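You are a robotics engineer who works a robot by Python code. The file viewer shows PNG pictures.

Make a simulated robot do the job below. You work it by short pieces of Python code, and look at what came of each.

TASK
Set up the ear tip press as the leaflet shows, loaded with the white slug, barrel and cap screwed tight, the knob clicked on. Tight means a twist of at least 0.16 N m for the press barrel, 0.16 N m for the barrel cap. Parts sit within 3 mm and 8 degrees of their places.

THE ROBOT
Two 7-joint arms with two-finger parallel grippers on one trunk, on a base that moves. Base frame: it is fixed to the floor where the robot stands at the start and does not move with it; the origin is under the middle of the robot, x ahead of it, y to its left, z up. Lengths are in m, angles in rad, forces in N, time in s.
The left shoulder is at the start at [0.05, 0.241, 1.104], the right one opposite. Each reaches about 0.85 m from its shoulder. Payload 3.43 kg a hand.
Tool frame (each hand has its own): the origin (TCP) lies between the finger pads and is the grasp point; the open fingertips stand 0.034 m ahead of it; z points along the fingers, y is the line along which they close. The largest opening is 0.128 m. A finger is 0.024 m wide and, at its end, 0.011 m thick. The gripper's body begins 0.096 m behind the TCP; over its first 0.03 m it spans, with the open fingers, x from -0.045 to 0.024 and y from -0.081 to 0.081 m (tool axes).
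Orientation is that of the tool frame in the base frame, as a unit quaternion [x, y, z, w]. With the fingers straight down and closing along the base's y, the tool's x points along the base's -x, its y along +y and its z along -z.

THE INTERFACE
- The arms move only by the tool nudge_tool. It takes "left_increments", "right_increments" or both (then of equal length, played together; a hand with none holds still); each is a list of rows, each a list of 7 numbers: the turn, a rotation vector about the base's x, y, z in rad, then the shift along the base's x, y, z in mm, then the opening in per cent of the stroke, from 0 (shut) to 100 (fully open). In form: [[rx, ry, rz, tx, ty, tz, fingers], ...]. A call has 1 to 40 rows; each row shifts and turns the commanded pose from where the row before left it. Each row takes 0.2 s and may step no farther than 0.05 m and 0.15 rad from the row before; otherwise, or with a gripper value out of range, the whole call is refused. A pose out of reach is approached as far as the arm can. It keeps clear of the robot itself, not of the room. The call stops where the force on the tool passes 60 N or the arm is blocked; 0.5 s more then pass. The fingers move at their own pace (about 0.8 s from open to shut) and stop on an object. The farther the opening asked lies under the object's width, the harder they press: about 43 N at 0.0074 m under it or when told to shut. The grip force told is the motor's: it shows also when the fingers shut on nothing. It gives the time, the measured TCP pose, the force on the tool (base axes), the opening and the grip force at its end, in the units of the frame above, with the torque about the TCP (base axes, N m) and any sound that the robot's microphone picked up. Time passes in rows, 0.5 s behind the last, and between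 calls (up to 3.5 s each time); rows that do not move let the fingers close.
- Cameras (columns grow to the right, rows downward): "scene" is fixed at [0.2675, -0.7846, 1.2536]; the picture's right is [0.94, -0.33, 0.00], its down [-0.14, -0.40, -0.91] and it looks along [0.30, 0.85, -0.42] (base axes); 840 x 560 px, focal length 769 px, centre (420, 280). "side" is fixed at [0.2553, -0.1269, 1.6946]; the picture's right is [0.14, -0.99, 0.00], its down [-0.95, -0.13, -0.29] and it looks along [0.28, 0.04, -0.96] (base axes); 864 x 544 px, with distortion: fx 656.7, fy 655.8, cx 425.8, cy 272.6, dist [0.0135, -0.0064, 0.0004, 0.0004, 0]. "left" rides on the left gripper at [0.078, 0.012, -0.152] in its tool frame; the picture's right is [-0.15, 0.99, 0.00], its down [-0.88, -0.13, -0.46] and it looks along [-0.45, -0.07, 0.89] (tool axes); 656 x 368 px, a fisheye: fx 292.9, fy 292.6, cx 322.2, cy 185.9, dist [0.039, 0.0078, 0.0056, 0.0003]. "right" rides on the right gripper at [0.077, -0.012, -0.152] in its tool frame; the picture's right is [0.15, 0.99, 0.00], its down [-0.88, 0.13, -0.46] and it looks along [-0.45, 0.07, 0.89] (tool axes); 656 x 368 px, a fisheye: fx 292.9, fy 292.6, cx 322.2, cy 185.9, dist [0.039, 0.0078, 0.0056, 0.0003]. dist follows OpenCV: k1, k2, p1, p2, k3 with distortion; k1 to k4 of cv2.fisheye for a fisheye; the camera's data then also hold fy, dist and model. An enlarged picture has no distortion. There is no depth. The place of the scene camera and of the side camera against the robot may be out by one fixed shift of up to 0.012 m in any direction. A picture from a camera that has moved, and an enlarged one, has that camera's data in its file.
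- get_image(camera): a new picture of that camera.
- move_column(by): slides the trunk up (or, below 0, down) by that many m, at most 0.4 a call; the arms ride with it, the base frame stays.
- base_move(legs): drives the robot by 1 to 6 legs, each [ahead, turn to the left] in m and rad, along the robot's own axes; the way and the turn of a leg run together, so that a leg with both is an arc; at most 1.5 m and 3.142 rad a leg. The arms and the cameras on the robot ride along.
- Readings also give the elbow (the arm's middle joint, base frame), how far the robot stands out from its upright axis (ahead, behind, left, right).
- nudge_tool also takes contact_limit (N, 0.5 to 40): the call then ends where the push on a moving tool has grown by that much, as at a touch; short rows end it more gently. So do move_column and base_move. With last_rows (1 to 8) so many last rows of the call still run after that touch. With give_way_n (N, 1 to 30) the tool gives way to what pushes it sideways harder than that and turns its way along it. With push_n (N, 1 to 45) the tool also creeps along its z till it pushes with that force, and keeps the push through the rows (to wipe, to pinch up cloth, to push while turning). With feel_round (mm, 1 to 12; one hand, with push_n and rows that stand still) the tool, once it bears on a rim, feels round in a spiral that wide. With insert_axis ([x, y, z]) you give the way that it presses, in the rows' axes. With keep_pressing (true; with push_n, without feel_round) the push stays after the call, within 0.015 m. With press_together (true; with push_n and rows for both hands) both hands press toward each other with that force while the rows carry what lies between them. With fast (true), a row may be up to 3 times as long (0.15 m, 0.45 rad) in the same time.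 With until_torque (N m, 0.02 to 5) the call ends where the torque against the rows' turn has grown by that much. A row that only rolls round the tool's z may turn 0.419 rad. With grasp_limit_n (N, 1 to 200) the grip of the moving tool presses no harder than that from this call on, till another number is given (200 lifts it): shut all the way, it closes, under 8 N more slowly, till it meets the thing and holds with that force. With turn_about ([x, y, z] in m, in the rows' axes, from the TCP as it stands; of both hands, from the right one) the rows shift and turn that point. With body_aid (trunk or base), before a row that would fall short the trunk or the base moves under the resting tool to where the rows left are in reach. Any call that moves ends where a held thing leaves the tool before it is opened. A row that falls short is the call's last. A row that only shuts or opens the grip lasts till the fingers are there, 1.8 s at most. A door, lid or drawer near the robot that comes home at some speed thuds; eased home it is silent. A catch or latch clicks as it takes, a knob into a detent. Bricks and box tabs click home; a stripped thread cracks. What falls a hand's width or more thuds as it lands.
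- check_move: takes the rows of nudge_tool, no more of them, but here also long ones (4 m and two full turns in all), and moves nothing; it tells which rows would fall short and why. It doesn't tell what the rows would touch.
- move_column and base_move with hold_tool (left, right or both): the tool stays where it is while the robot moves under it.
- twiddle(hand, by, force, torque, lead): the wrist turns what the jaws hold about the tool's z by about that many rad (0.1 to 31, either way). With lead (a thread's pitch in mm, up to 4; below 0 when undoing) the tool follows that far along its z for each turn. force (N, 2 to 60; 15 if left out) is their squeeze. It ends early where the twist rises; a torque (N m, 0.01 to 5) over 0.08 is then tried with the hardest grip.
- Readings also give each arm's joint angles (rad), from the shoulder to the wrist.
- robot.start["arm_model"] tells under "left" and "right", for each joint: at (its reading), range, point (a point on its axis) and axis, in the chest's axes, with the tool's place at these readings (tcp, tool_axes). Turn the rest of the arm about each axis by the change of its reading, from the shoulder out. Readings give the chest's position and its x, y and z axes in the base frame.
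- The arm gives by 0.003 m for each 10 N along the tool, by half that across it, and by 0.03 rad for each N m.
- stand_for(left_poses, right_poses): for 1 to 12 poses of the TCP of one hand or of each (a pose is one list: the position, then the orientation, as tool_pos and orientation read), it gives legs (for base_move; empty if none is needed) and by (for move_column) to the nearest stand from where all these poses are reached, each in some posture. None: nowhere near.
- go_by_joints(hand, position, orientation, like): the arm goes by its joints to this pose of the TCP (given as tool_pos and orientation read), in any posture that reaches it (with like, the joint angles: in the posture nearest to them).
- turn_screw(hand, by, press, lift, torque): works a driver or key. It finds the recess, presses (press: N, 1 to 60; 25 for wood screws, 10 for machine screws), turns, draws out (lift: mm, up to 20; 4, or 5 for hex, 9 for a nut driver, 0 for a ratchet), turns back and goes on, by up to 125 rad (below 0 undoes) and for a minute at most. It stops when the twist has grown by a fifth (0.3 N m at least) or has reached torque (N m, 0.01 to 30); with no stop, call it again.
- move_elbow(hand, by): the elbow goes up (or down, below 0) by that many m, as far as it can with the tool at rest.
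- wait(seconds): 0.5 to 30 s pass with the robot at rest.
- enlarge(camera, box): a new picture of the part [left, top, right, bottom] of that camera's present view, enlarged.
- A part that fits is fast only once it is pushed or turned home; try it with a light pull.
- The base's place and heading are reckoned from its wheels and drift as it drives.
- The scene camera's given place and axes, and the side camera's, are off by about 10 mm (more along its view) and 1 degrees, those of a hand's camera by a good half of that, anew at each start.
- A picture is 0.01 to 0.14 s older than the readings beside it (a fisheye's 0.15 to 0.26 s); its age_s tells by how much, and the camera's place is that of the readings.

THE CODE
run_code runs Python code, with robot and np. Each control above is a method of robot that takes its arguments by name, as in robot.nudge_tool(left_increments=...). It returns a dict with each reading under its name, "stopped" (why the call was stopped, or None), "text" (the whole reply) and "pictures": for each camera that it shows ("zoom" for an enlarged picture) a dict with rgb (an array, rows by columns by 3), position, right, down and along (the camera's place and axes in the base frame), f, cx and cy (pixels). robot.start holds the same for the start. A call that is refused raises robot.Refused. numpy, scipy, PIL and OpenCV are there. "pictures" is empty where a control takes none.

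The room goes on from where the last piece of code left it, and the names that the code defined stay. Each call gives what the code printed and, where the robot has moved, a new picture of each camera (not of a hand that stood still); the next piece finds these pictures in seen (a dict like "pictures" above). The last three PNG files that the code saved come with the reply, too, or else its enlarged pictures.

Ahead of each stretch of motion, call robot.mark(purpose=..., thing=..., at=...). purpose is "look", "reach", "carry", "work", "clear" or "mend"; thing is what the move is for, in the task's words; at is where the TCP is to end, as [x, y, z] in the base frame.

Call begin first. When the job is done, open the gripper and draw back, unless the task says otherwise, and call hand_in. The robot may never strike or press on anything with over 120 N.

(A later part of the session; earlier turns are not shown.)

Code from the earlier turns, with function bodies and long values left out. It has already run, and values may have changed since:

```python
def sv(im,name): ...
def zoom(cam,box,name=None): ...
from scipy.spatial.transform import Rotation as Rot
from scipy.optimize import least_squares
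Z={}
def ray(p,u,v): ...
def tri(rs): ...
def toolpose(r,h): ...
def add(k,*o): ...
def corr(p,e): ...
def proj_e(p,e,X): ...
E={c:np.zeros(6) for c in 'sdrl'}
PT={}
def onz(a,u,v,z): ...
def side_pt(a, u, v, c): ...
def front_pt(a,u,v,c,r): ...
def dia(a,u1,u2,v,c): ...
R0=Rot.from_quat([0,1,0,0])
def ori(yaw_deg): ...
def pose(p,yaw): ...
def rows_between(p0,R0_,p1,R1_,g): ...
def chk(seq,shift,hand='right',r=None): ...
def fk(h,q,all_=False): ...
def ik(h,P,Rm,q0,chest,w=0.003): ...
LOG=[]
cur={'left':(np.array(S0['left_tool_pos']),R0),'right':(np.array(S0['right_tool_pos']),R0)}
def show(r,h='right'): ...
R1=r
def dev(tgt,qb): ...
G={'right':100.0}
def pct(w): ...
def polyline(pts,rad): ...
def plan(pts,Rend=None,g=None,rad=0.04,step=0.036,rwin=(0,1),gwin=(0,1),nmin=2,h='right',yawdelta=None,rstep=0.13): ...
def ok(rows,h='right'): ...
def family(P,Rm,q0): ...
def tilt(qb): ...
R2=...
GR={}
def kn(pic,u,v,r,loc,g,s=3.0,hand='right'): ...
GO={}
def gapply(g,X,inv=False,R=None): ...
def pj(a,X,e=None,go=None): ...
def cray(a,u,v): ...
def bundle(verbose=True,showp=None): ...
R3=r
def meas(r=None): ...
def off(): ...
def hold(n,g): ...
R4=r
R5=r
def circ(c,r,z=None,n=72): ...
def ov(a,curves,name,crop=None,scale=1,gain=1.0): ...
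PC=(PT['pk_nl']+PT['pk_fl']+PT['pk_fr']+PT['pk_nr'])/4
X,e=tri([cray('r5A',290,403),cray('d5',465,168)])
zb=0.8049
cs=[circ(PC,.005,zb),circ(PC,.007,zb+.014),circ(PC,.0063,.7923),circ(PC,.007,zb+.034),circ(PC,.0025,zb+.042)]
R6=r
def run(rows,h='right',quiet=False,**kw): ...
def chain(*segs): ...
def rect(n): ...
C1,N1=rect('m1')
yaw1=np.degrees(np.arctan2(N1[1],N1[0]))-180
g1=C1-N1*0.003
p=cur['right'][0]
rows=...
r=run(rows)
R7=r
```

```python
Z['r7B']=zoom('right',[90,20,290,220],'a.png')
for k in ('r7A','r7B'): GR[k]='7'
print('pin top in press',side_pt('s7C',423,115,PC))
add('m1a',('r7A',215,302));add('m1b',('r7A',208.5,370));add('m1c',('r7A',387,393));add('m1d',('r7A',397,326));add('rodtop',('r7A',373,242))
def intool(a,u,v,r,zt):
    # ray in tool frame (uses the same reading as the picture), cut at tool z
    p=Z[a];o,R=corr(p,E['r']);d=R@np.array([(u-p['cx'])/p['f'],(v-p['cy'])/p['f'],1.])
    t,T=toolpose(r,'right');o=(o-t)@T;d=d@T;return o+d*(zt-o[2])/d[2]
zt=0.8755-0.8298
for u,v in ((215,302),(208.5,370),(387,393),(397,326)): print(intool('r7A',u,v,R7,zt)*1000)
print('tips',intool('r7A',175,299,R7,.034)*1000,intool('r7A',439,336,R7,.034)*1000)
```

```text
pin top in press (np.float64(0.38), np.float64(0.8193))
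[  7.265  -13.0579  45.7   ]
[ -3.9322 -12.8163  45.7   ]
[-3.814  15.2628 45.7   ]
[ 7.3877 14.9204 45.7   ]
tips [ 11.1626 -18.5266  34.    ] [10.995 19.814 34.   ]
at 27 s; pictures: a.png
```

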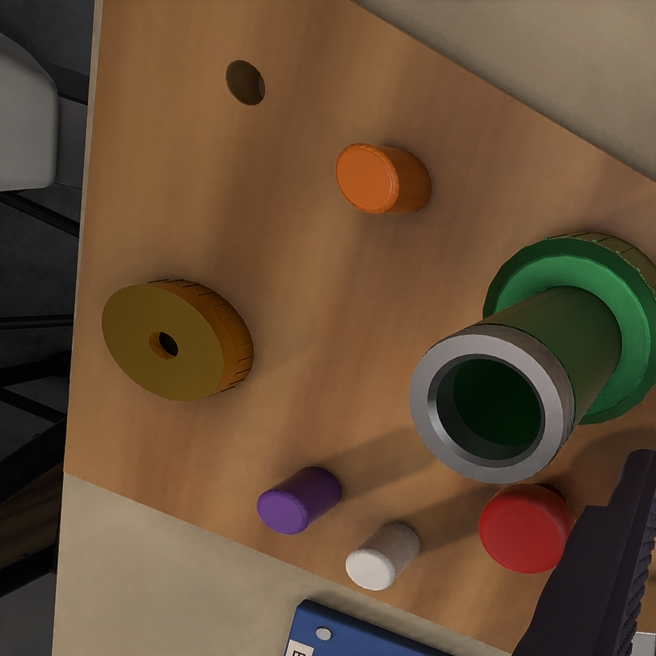

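```python
add('orange',('r7B',365,179));add('cap',('r7B',163,344));add('purple',('r7B',282,513));add('white',('r7B',369,571));add('barreltop',('r7B',487,408));add('sc_nl',('r7B',323,634))
kn('r7A',175,299,R7,(.012,-.019,.034),'7');kn('r7A',439,336,R7,(.012,.019,.034),'7')
bundle(showp=['knobtop','white','cap','barreltop','rodtop'])
PC=(PT['pk_nl']+PT['pk_fl']+PT['pk_fr']+PT['pk_nr'])/4;print(PC);C1,N1=rect('m1');C2,N2=rect('m2')
p=cur['right'][0]
robot.mark(purpose='reach',thing='first mould half',at=[p[0],p[1],0.8445])
rows=plan([[p[0]+0.0002,p[1],0.8445]],None,pct(.035),step=0.013,nmin=3)
r=run(rows+hold(1,0),grasp_limit_n=25);R8=r
Z['r8A']=zoom('right',[270,120,370,220],'a.png');Z['s8']=zoom('scene',[450,250,590,343],'b.png')
```

```text
cost 82.62335749718434 fw [-0.0002  0.0005  0.    ]
s [ 0.0022  0.0062  0.0022  0.0025 -0.0122  0.0082]
d [-0.0013 -0.004   0.0087  0.0117 -0.0017 -0.0094]
r [ 0.0032 -0.0008 -0.0075 -0.0003 -0.0014  0.0033]
l [-0.0061 -0.0025 -0.0018 -0.0041 -0.0051  0.0007]
grp 0 [-0.0014  0.0003 -0.0002  0.0011  0.0001 -0.0011]
grp 1 [ 0.0001 -0.0012  0.0006 -0.0005 -0.0001 -0.0014]
grp 2 [-0.0004  0.0006 -0.0005  0.0001  0.0003  0.0012]
grp 3 [ 0.0001 -0.     -0.0006  0.0002 -0.0001 -0.0001]
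grp 5 [ 0.0001  0.0003  0.0004 -0.     -0.0003  0.0003]
grp 7 [-0.0001 -0.0002  0.0002 -0.0001  0.0002 -0.0001]
barreltop [0.6004 0.0017 0.9075] sd mm [0.4 0.4 0.9]
rodtop [0.6551 0.0129 0.8682] sd mm [0.4 0.4 1. ]
knobtop [ 0.6088 -0.0762  0.8159] sd mm [0.4 0.4 1. ]
white [ 0.5621 -0.1178  0.8152] sd mm [0.4 0.4 0.9]
cap [ 0.4773 -0.0706  0.8056] sd mm [0.4 0.4 0.9]
res m1b sA [2.6 0.5]
res m1d sA [-3.4 -1. ]
res m1a dA [1.  2.5]
res knobtop r1B [1.3 2.5]
res knobtop r2B [ 4.  -0.7]
res [ 0.012 -0.064  0.034] rF1 [ 5.3 -2.5]
res [-0.012 -0.064  0.034] rF1 [ 5.9 -3.3]
res [0.012 0.064 0.034] rF2 [ 3. -3.]
res [-0.012  0.064  0.034] lF2 [-0.7  6.3]
res [ 0.012 -0.064  0.034] lA [ 0.6 -4.3]
res [-0.012 -0.064  0.034] lA [ 2.  -3.4]
res [0.012 0.064 0.034] sF [ 0.1 -2.7]
res [0.012 0.064 0.034] sF [-0.4 -6.7]
res [ 0.    -0.074  0.034] sF [-5.6 -8.1]
res [0.012 0.064 0.034] s1F [2.7 2.2]
res [ 0.    -0.074  0.034] s1F [1.5 3.3]
res [ 0.    -0.074  0.034] s2F [-13.    1.8]
res [ 0.012  -0.0165  0.034 ] r3A [-1.4  5.1]
res [0.012  0.0165 0.034 ] r3A [-7.1  4.3]
res [0.012 0.016 0.034] s3 [ 4.7 -3.3]
res [ 0.    -0.026  0.034] s3 [ 2.3 -4.4]
res [ 0.012 -0.019  0.034] r7A [-1.4 -3.8]
res [0.012 0.019 0.034] r7A [-3.4 -4.9]
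[ 0.5706 -0.2388  0.8016]
m1 [ 0.6605 -0.0167  0.8296] len 0.027824038068422315 thick 0.01081083096371692 normal deg 109.57109349801782 109.69287467330525
m2 [ 0.6668 -0.0986  0.8296] len 0.02767658263169868 thick 0.010638811554006459 normal deg 19.93120653189124 19.528808167074015
t 28.8 stop: None | pos [ 0.6607 -0.0194  0.8457] rot deg [ -0.09  -0.07 -70.78] F [-0.9, -0.5, 0.0] M [0.02, -0.02, 0.0] w 0.0273 g 23.4 q7 -1.089
   > right joints allow a turn about the tool's z of: [4.014, -1.92]
   > stops so far: 1
   cmd [ 0.6617 -0.0195  0.8445] err mm [-1.   0.1  1.2]
at 29 s; pictures: scene, right, side, a.png, b.png
```

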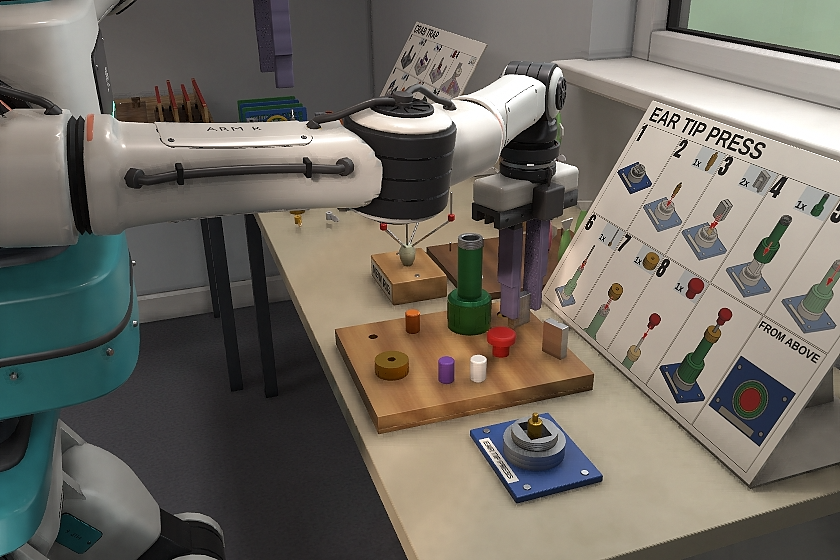

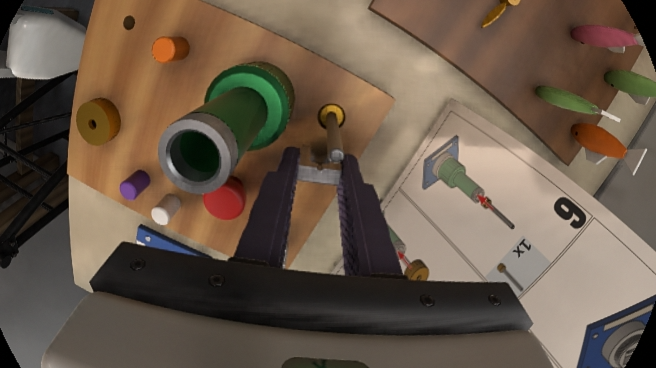

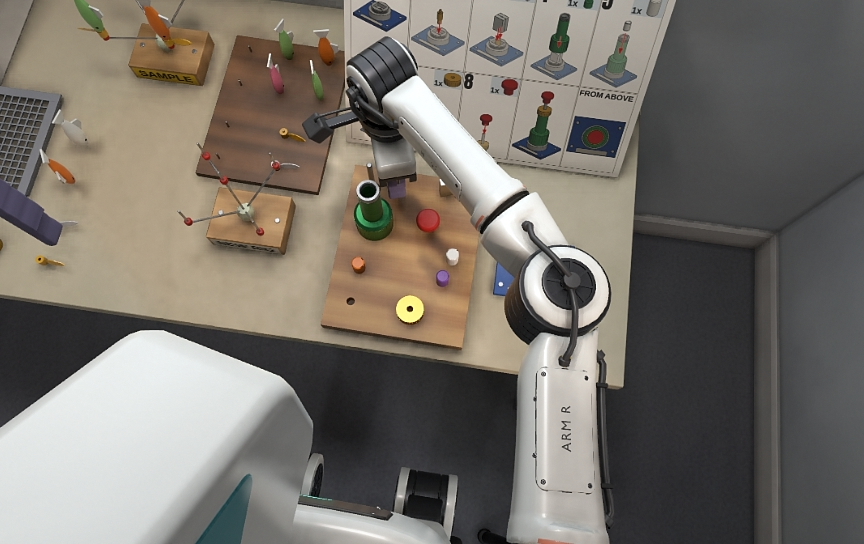

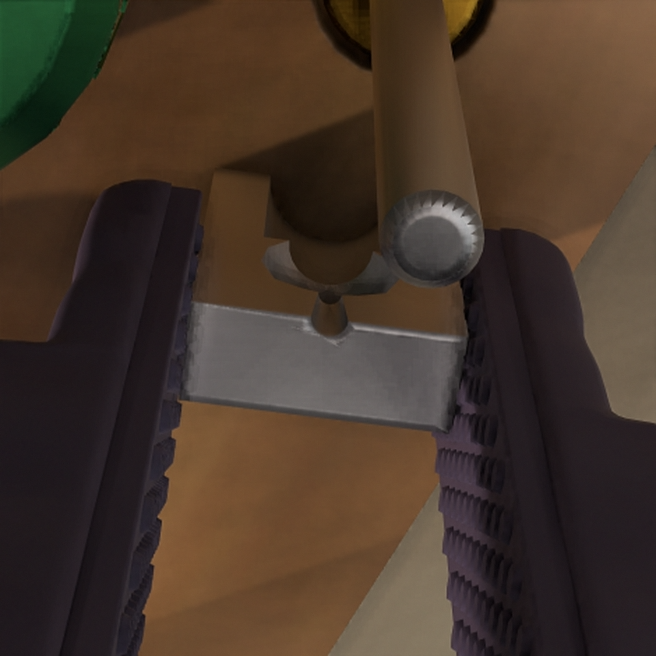

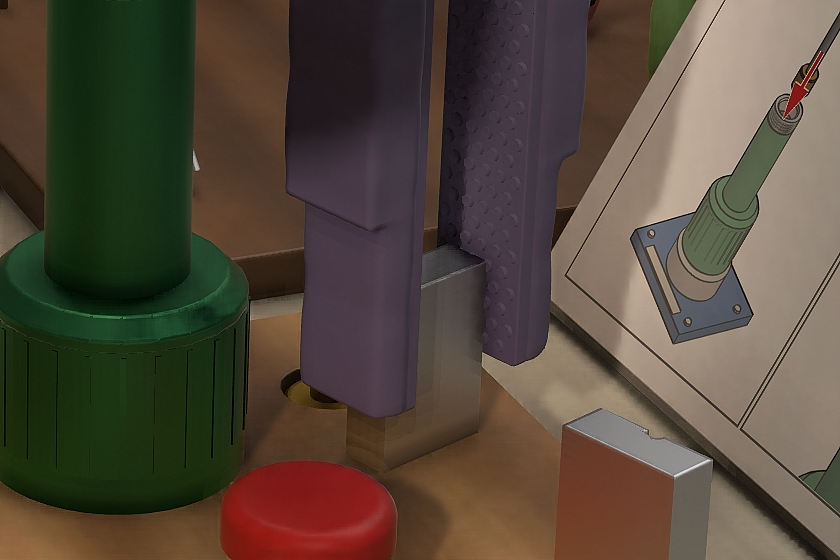

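```python
p=cur['right'][0]
tg=np.array([PC[0]+0.0080,-0.2384,0.8685])
robot.mark(purpose='carry',thing='first mould half',at=[tg[0],tg[1],0.8465])
rows=plan([[p[0]+0.002,p[1]-0.004,0.915],[tg[0]+0.004,tg[1],0.91],tg],ori(0),0,rad=0.03,rwin=(0.25,0.88));print(len(rows),ok(rows))
r=run(rows);R9=r
Z['r9A']=zoom('right',[265,100,375,210],'a.png');Z['s9']=zoom('scene',[465,375,605,468],'b.png');Z['d9']=zoom('side',[465,225,609,316],'c.png')
```

```text
19 every row is in reach
t 32.9 stop: None | pos [ 0.5767 -0.2405  0.8676] rot deg [-0.11  0.    0.  ] F [0.4, 0.4, -0.7] M [-0.05, 0.0, -0.02] w 0.0273 g 22.6 q7 -2.3
   > right joints allow a turn about the tool's z of: [5.236, -0.698]
   > stops so far: 1
   cmd [ 0.5786 -0.2384  0.8685] err mm [-1.9 -2.1 -0.9]
at 33 s; pictures: scene, right, side, a.png, b.png, c.png
```

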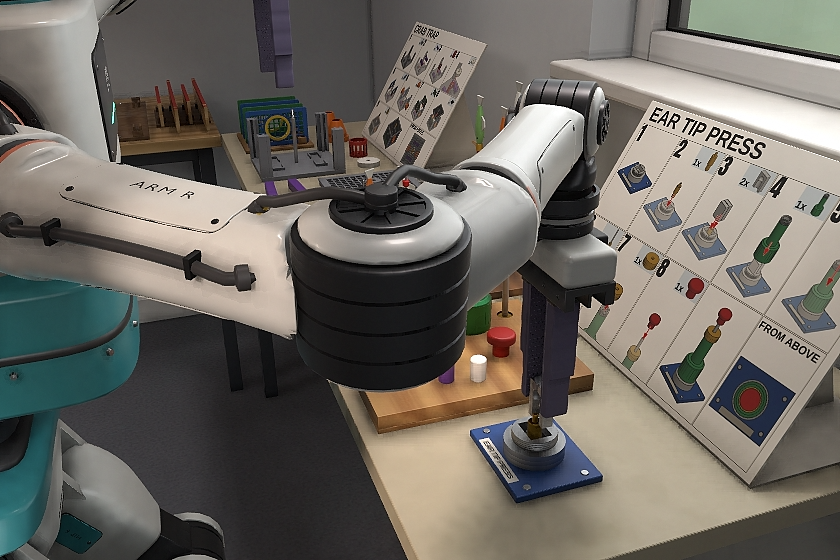

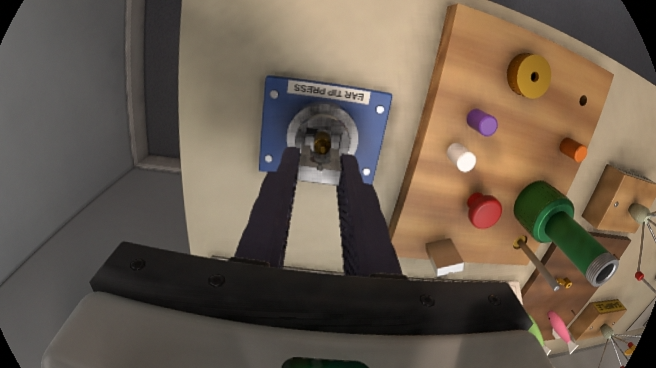

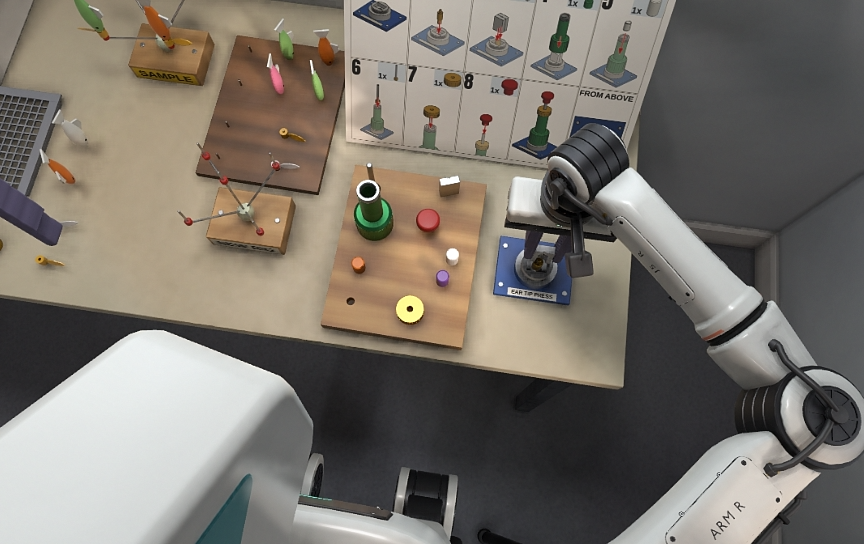

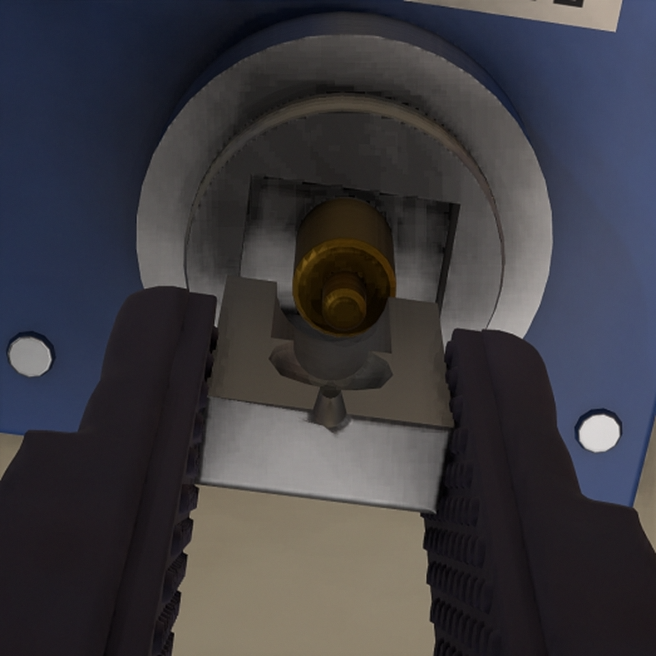

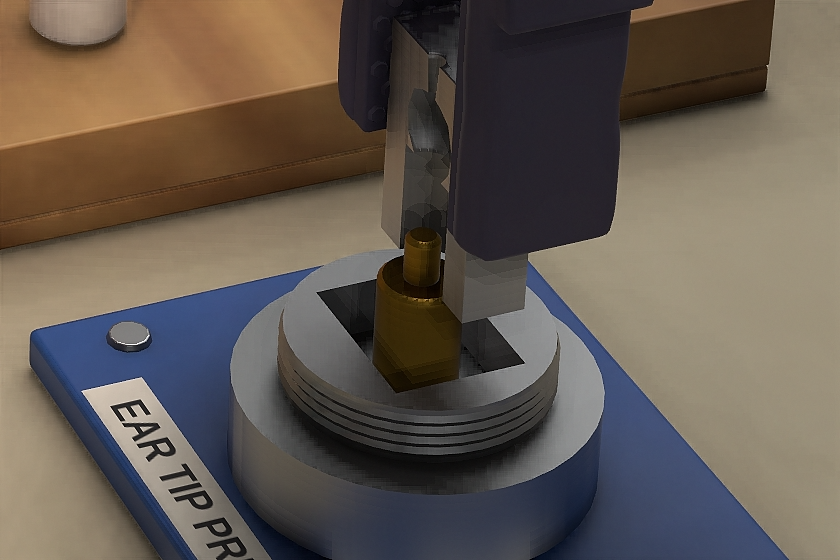

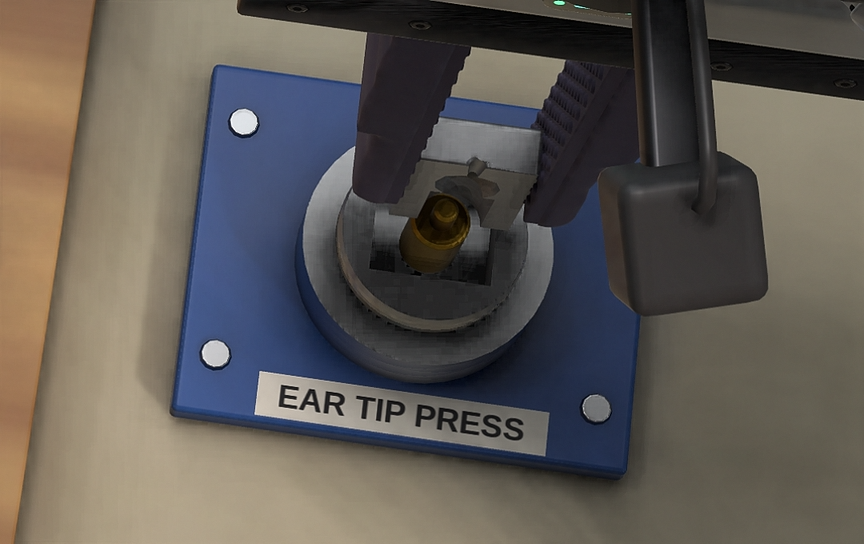

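```python
def localize(g,ob):
    # pose offset of hand-picture group g from known points
    def f(x): return np.concatenate([x/np.array([.001]*3+[.001]*3)]+[(pj(a,PT[k],None,{g:x})-[u,v])/0.8 for k,a,u,v in ob])
    s=least_squares(f,np.zeros(6),x_scale=.001);GO[g]=s.x;print('loc',g,s.x*1000,'max res px',np.abs(s.fun[6:]*0.8).max().round(1))
def fitbox(ob,c0,L=.028,W=.011,H=.04):
    def f(x):
        R=Rot.from_rotvec(x[3:]).as_matrix()
        return np.concatenate([pj(a,x[:3]+R@np.array([sx*W/2,sy*L/2,sz*H]))-[u,v] for a,(sx,sy,sz),u,v in ob])
    s=least_squares(f,np.r_[c0,0,0,0],x_scale=.001,loss='soft_l1');print('bottom centre',s.x[:3],'rel PC mm',((s.x[:3]-PC)*1000).round(2),'rot deg',np.degrees(s.x[3:]).round(2),'res',s.fun.round(1));return s.x
GR['r9A']='9'
localize('9',[('sc_fr','r9A',29.5,356),('sc_fl','r9A',599,431),('pk_nr','r9A',251,175),('pk_nl','r9A',461,203)])
x=fitbox([('r9A',(-1,-1,0),228,276),('r9A',(-1,1,0),441,303),('r9A',(-1,-1,1),208,396),('r9A',(1,-1,1),198,484),('r9A',(1,1,1),437,515),
 ('s9',(-1,-1,0),460,322),('s9',(1,-1,0),524,308),('s9',(-1,1,0),382,231),('s9',(-1,1,1),393,19),('d9',(-1,1,0),388,215),('d9',(-1,-1,0),515,229),('d9',(1,-1,1),542,128)],PC+[.0055,0,.012])
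print('pocket',[( (PT[k]-PC)*1000).round(2) for k in('pk_nl','pk_fl','pk_fr','pk_nr')])
def boxc(x,L=.028,W=.011,H=.04):
    R=Rot.from_rotvec(x[3:]).as_matrix();q=[(-1,-1),(1,-1),(1,1),(-1,1),(-1,-1)]
    return [np.array([x[:3]+R@np.array([a*W/2,b*L/2,z]) for a,b in q]) for z in (0,H)]
pk=np.array([PT[k] for k in('pk_nl','pk_fl','pk_fr','pk_nr','pk_nl')])
ov('r9A',boxc(x)+[pk],'a.png',(160,150,500,540),2,1.8);ov('s9',boxc(x)+[pk],'b.png',(300,0,560,410),2,1.8)
```

```text
loc 9 [-0.0096 -1.8361  0.4087  0.037   0.0998 -0.025 ] max res px 0.8
bottom centre [ 0.5751 -0.2402  0.813 ] rel PC mm [ 4.45 -1.42 11.43] rot deg [-0.16  0.7   0.25] res [ 1.8 -2.5 -2.5 -1.6  0.   0.   0.2 -0.7  2.6 -1.3  2.6  0.2  0.9  0.6  0.1 -4.5  3.4 -3.5  1.  -2.4 -7.1  0.1  2.  -1.7]
pocket [array([-11.44,  14.4 ,  -0.  ]), array([11.38, 14.53, -0.02]), array([ 11.36, -14.39,   0.02]), array([-11.3 , -14.54,   0.  ])]
at 33 s; pictures: a.png, b.png
```

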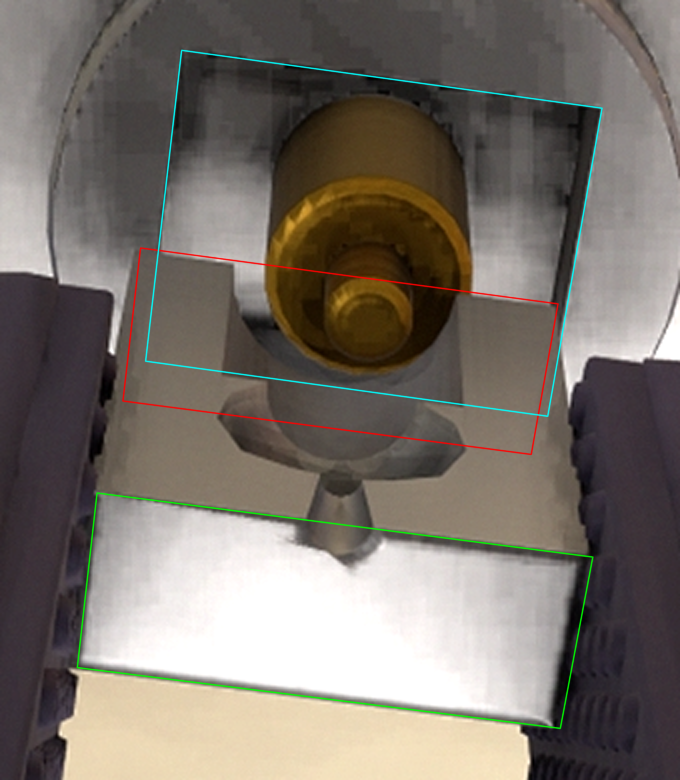

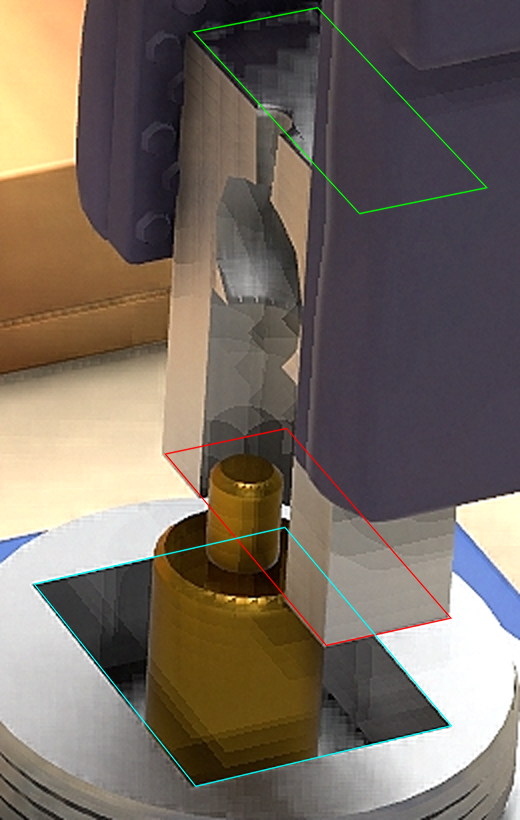

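```python
for a,r in (('r1A',R1),('r2A',R2),('r3A',R3),('r4A',R4),('r5A',R5),('r6A',R6),('r7A',R7),('r8A',R8),('r9A',R9)):
    t,T=toolpose(r,'right');print(a,((np.array(Z[a]['position'])-t)@T*1000).round(1),Z[a]['age_s'])
print(seen['right']['position'],Z['r9A']['position'],R9['pictures'].keys())
```

```text
r1A [  77.4  -10.7 -153.1] 0.206
r2A [  76.8  -11.8 -153. ] 0.193
r3A [  78.2  -12.2 -151.4] 0.201
r4A [  76.2  -12.4 -151.9] 0.189
r5A [  76.4  -13.4 -152.1] 0.195
r6A [  78.1  -11.7 -151.1] 0.2
r7A [  77.   -11.6 -151.1] 0.192
r8A [  77.7  -12.4 -149.3] 0.212
r9A [  77.3  -10.1 -151.7] 0.219
[ 0.4994 -0.2503  1.0193] [ 0.4994 -0.2503  1.0193] dict_keys([])
at 33 s; pictures: none, as the robot has not moved
```

```python
robot.mark(purpose='carry',thing='first mould half',at=[0.5800,-0.2370,0.8465])
rows=[[0,0,0,1.4,1.4,0,0],[0,0,0,0,0,-3,0],[0,0,0,0,0,-4,0],[0,0,0,0,0,-3,0]]
r=run(rows,contact_limit=4);R10=r
Z['r10A']=zoom('right',[265,100,375,210],'a.png');Z['s10']=zoom('scene',[465,375,605,468],'b.png');Z['d10']=zoom('side',[465,225,609,316],'c.png')
```

```text
t 34.1 stop: None | pos [ 0.5793 -0.2368  0.8592] rot deg [-0.11  0.    0.  ] F [0.1, -0.3, -0.1] M [0.0, -0.01, 0.0] w 0.0273 g 23.0 q7 -2.299
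   > right joints allow a turn about the tool's z of: [5.236, -0.698]
   > stops so far: 1
   cmd [ 0.58   -0.237   0.8585] err mm [-0.7  0.2  0.7]
at 34 s; pictures: scene, right, side, a.png, b.png, c.png
```

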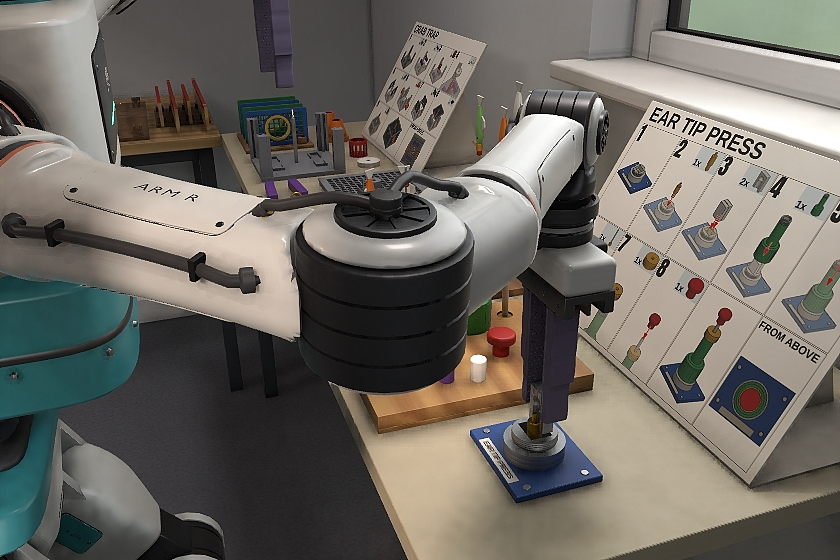

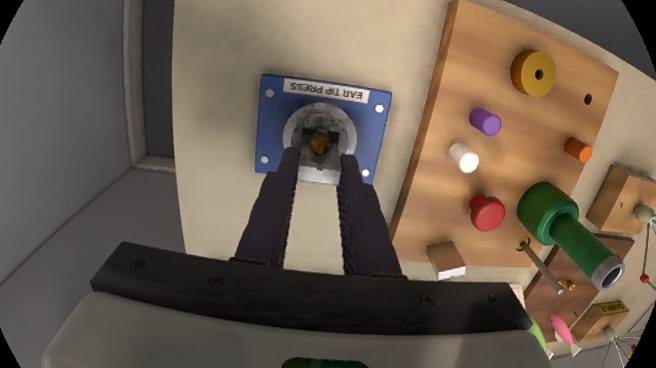

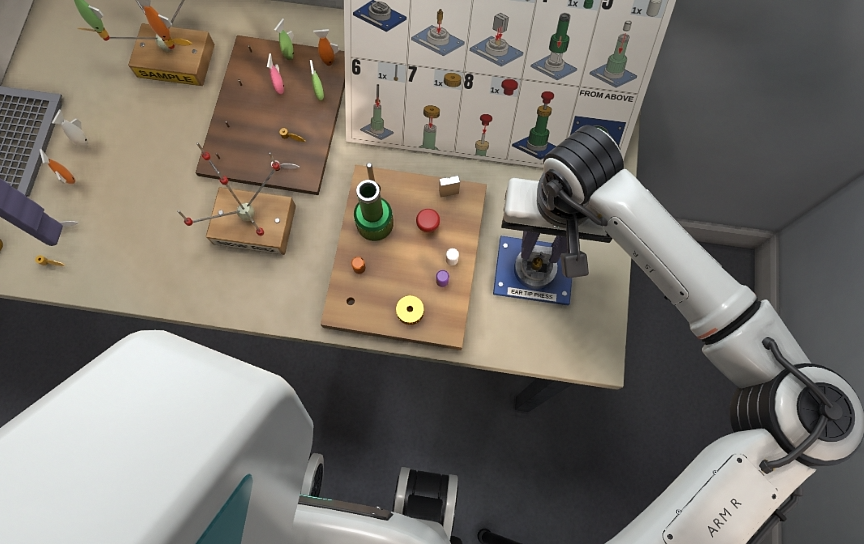

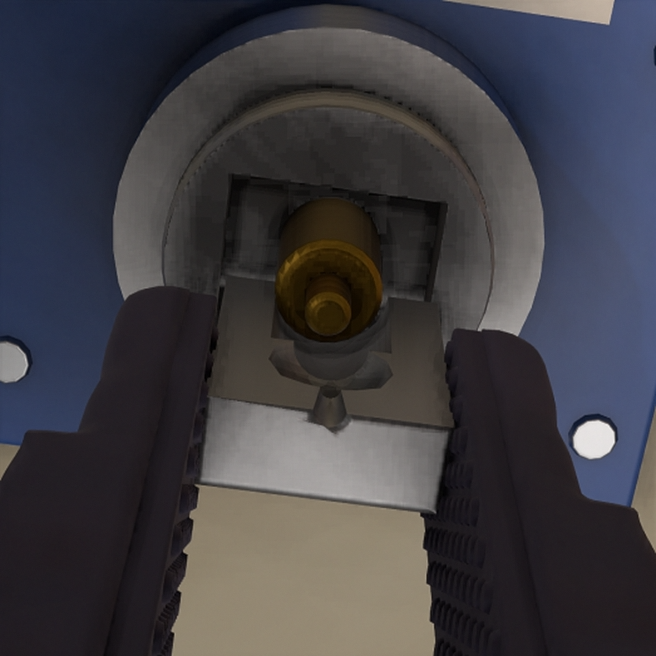

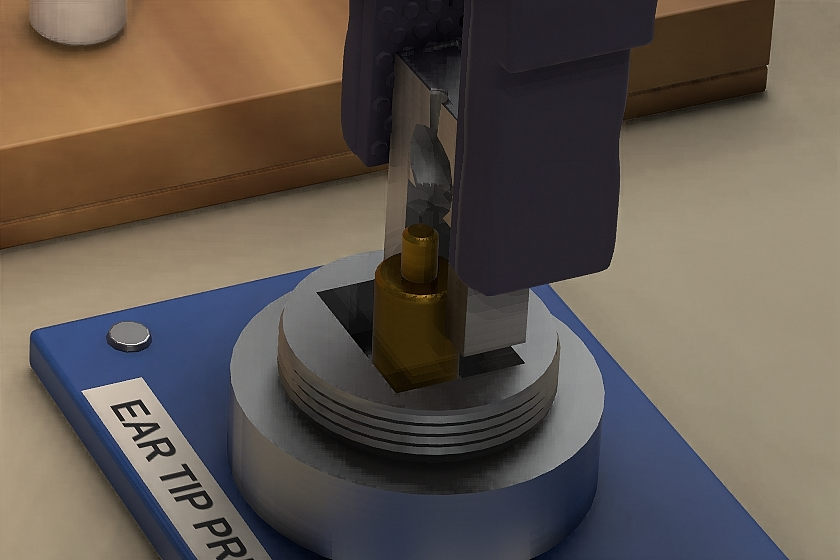

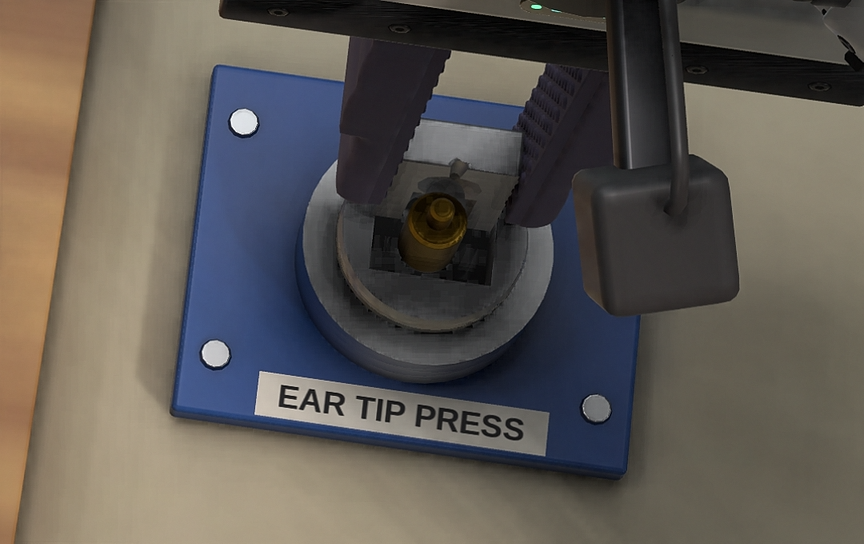

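```python
GR['r10A']='10'
localize('10',[('sc_fr','r10A',8,360.5),('sc_fl','r10A',593.5,438.5),('pk_nr','r10A',230,173),('pk_nl','r10A',447,202)])
x=fitbox([('r10A',(-1,-1,0),228,276),('r10A',(-1,1,0),441,303),('r10A',(-1,-1,1),208,396),('r10A',(1,-1,1),198,484),('r10A',(1,1,1),437,515),
 ('s10',(-1,-1,0),463,356),('s10',(1,-1,0),526,343),('s10',(-1,1,1),395,54),('d10',(-1,-1,0),498,230),('d10',(1,-1,1),522,131)],PC+[.0055,0,.002])
ov('r10A',boxc(x)+[pk],'a.png',(160,150,500,540),2,1.8);ov('s10',boxc(x)+[pk],'b.png',(300,20,560,410),2,1.8)
```

```text
loc 10 [ 0.1646 -0.4313  1.7103 -0.9377  0.2627 -0.2134] max res px 1.4
bottom centre [ 0.5775 -0.2377  0.8043] rel PC mm [6.89 1.1  2.64] rot deg [-0.1   0.99 -0.21] res [ 2.5 -2.9 -3.2 -0.7  0.3  0.1 -0.  -1.5  0.4 -0.8  2.3 -0.2  1.3 -0.3  7.1 -3.  -6.6 -0.2  5.1 -3.5]
at 34 s; pictures: a.png, b.png
```

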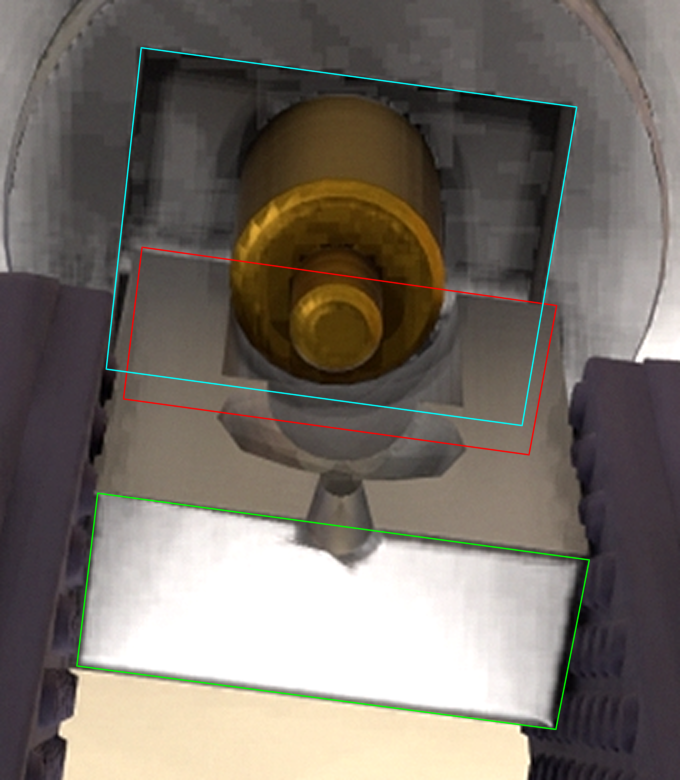

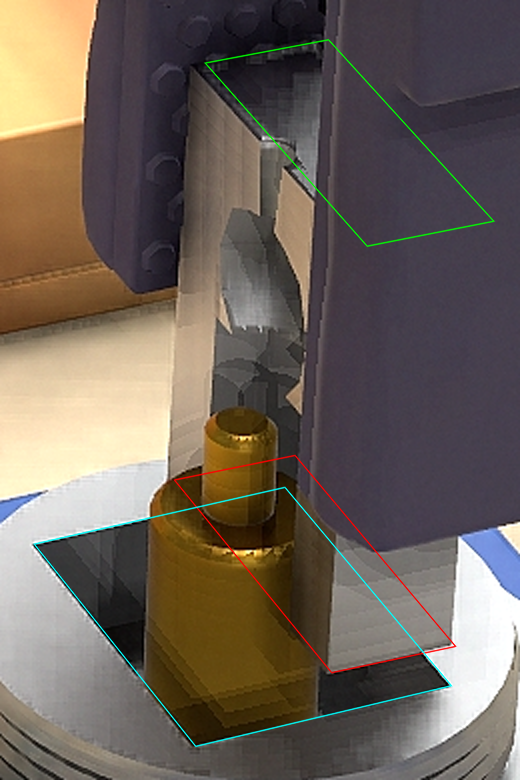

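```python
robot.mark(purpose='carry',thing='first mould half',at=[0.5788,-0.2379,0.846])
rows=[[0,0,0,-1.2,-0.9,0,0],[0,0,0,0,0,-1,0],[0,0,0,0,0,-1.5,0],[0,0,0,0,0,-1.5,0]]+[[0,0,0,0,0,-2.2,0]]*5
r=run(rows,contact_limit=4);R11=r
Z['r11A']=zoom('right',[265,100,375,210],'a.png');Z['s11']=zoom('scene',[465,375,605,468],'b.png');Z['d11']=zoom('side',[465,225,609,316],'c.png')
```

```text
t 36.6 stop: stopped in row 9 (right hand): the force on the tool changed by as much as was asked; the commanded pose now lies on the row's line, as far along as the tool got | pos [ 0.5778 -0.2374  0.8467] rot deg [0. 0. 0.] F [-0.1, -0.7, 0.7] M [0.02, 0.01, 0.02] w 0.0273 g 23.0 q7 -2.3
   > right joints allow a turn about the tool's z of: [5.236, -0.698]
   > stops so far: 1
   > stopped in row 9 (right hand): the force on the tool changed by as much as was asked; the commanded pose now lies on the row's line, as far along as the tool got
   cmd [ 0.5788 -0.2379  0.8467] err mm [-1.   0.5  0. ]
at 37 s; pictures: scene, right, side, a.png, b.png, c.png
```

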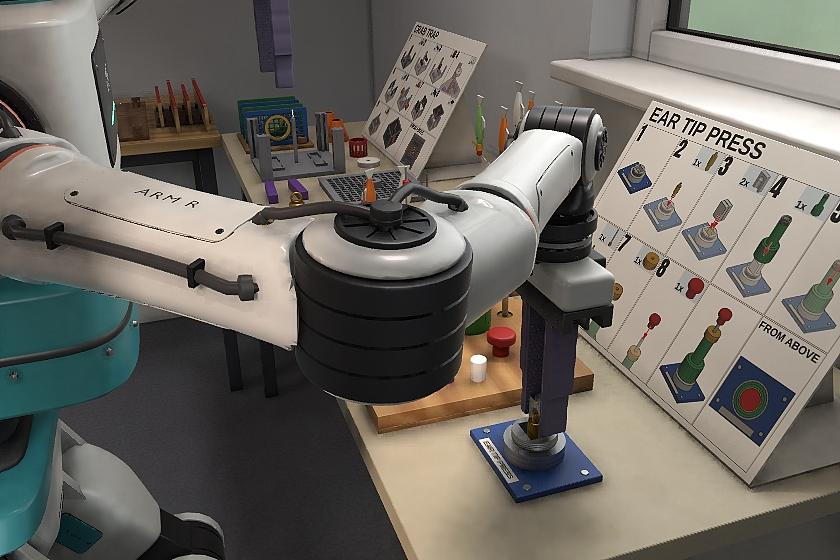

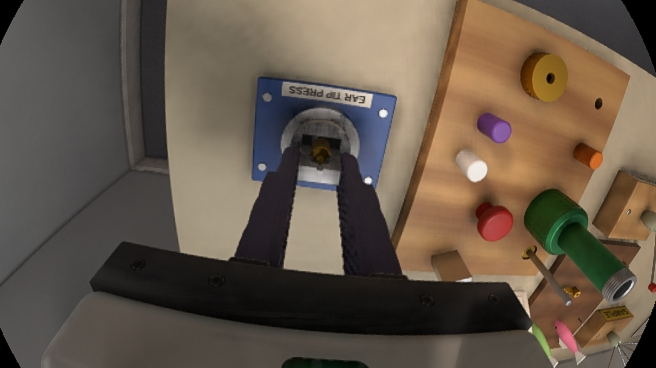

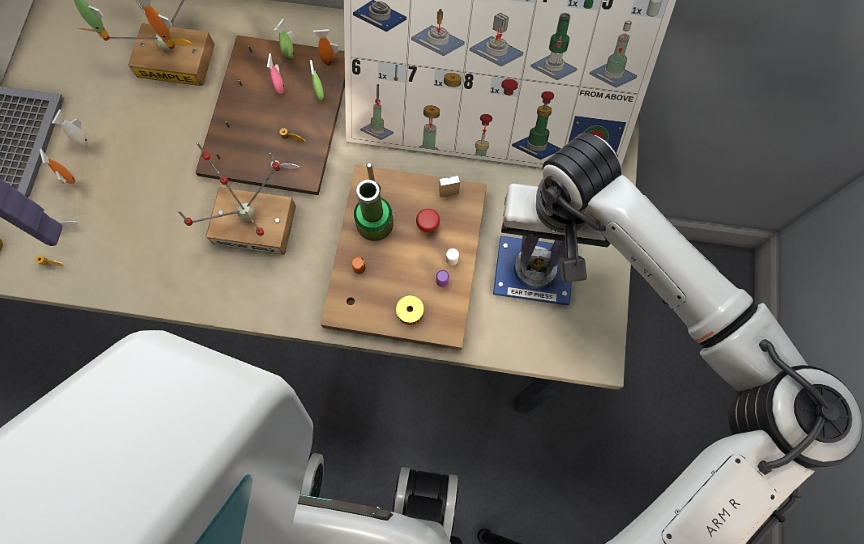

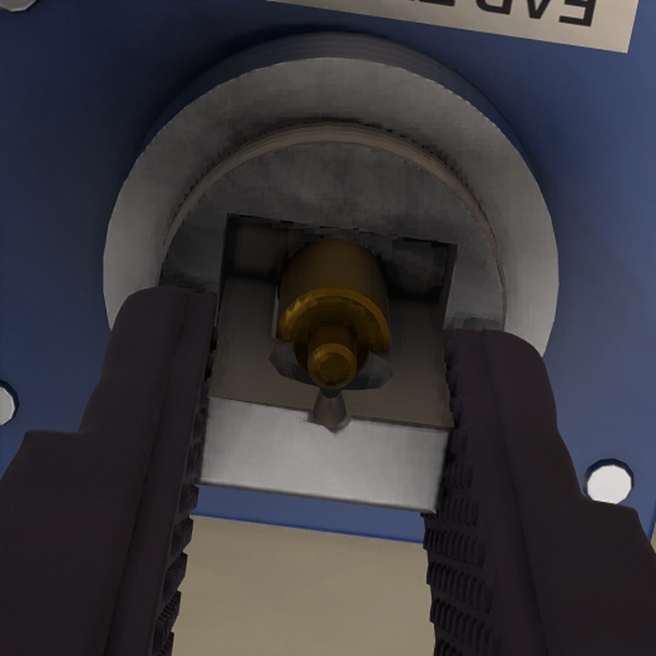

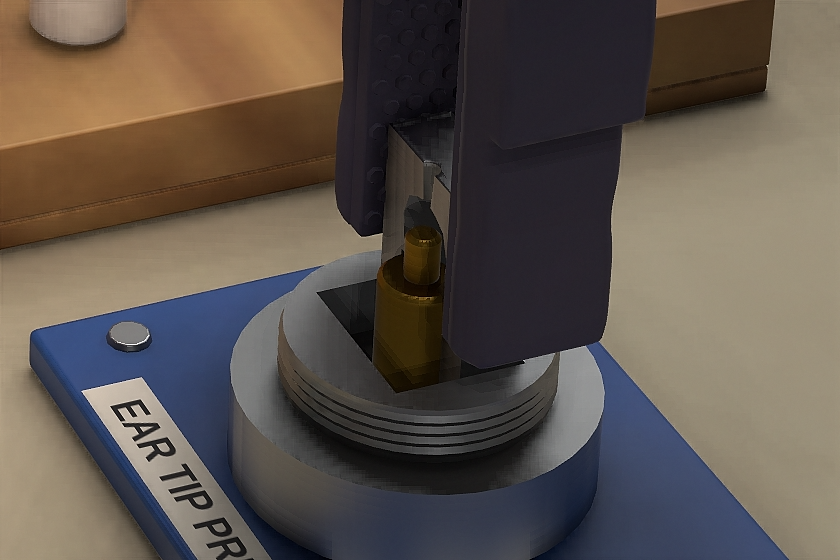

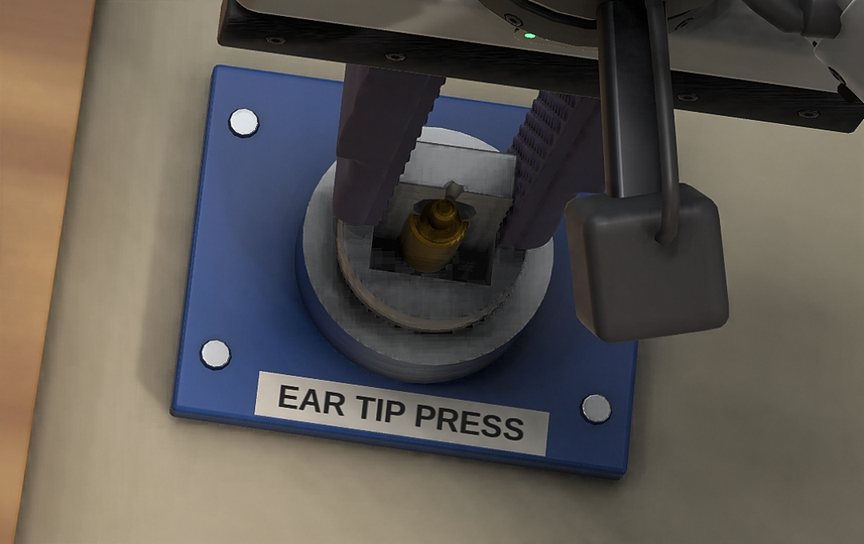

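```python
yaw2=np.degrees(np.arctan2(N2[1],N2[0]));g2=C2-N2*0.008
robot.mark(purpose='clear',thing='first mould half',at=[0.5788,-0.2379,0.875])
r=run(hold(1,pct(.037)),quiet=True)
robot.mark(purpose='reach',thing='second mould half',at=[g2[0],g2[1],0.845])
p=cur['right'][0]
rows=plan([[p[0],p[1],0.905],[g2[0]-0.002,g2[1]-0.004,0.90],[g2[0],g2[1],0.873]],ori(yaw2),pct(.037),rad=0.03,rwin=(0.2,0.85));print(len(rows),ok(rows))
r=run(rows);R12=r
Z['r12A']=zoom('right',[265,110,375,220],'a.png');Z['s12']=zoom('scene',[490,280,630,373],'b.png');Z['s12C']=zoom('scene',[465,385,605,478],'c.png')
```

```text
9 every row is in reach
t 39.5 stop: None | pos [ 0.6594 -0.1012  0.873 ] rot deg [-0.13 -0.09 19.81] F [0.1, -0.2, 0.6] M [0.0, 0.01, -0.02] w 0.0373 g 0.0 q7 -2.681
   > right joints allow a turn about the tool's z of: [5.76, -0.175]
   > stops so far: 1
   cmd [ 0.6592 -0.1013  0.873 ] err mm [0.2 0.1 0. ]
at 40 s; pictures: scene, right, side, a.png, b.png, c.png
```

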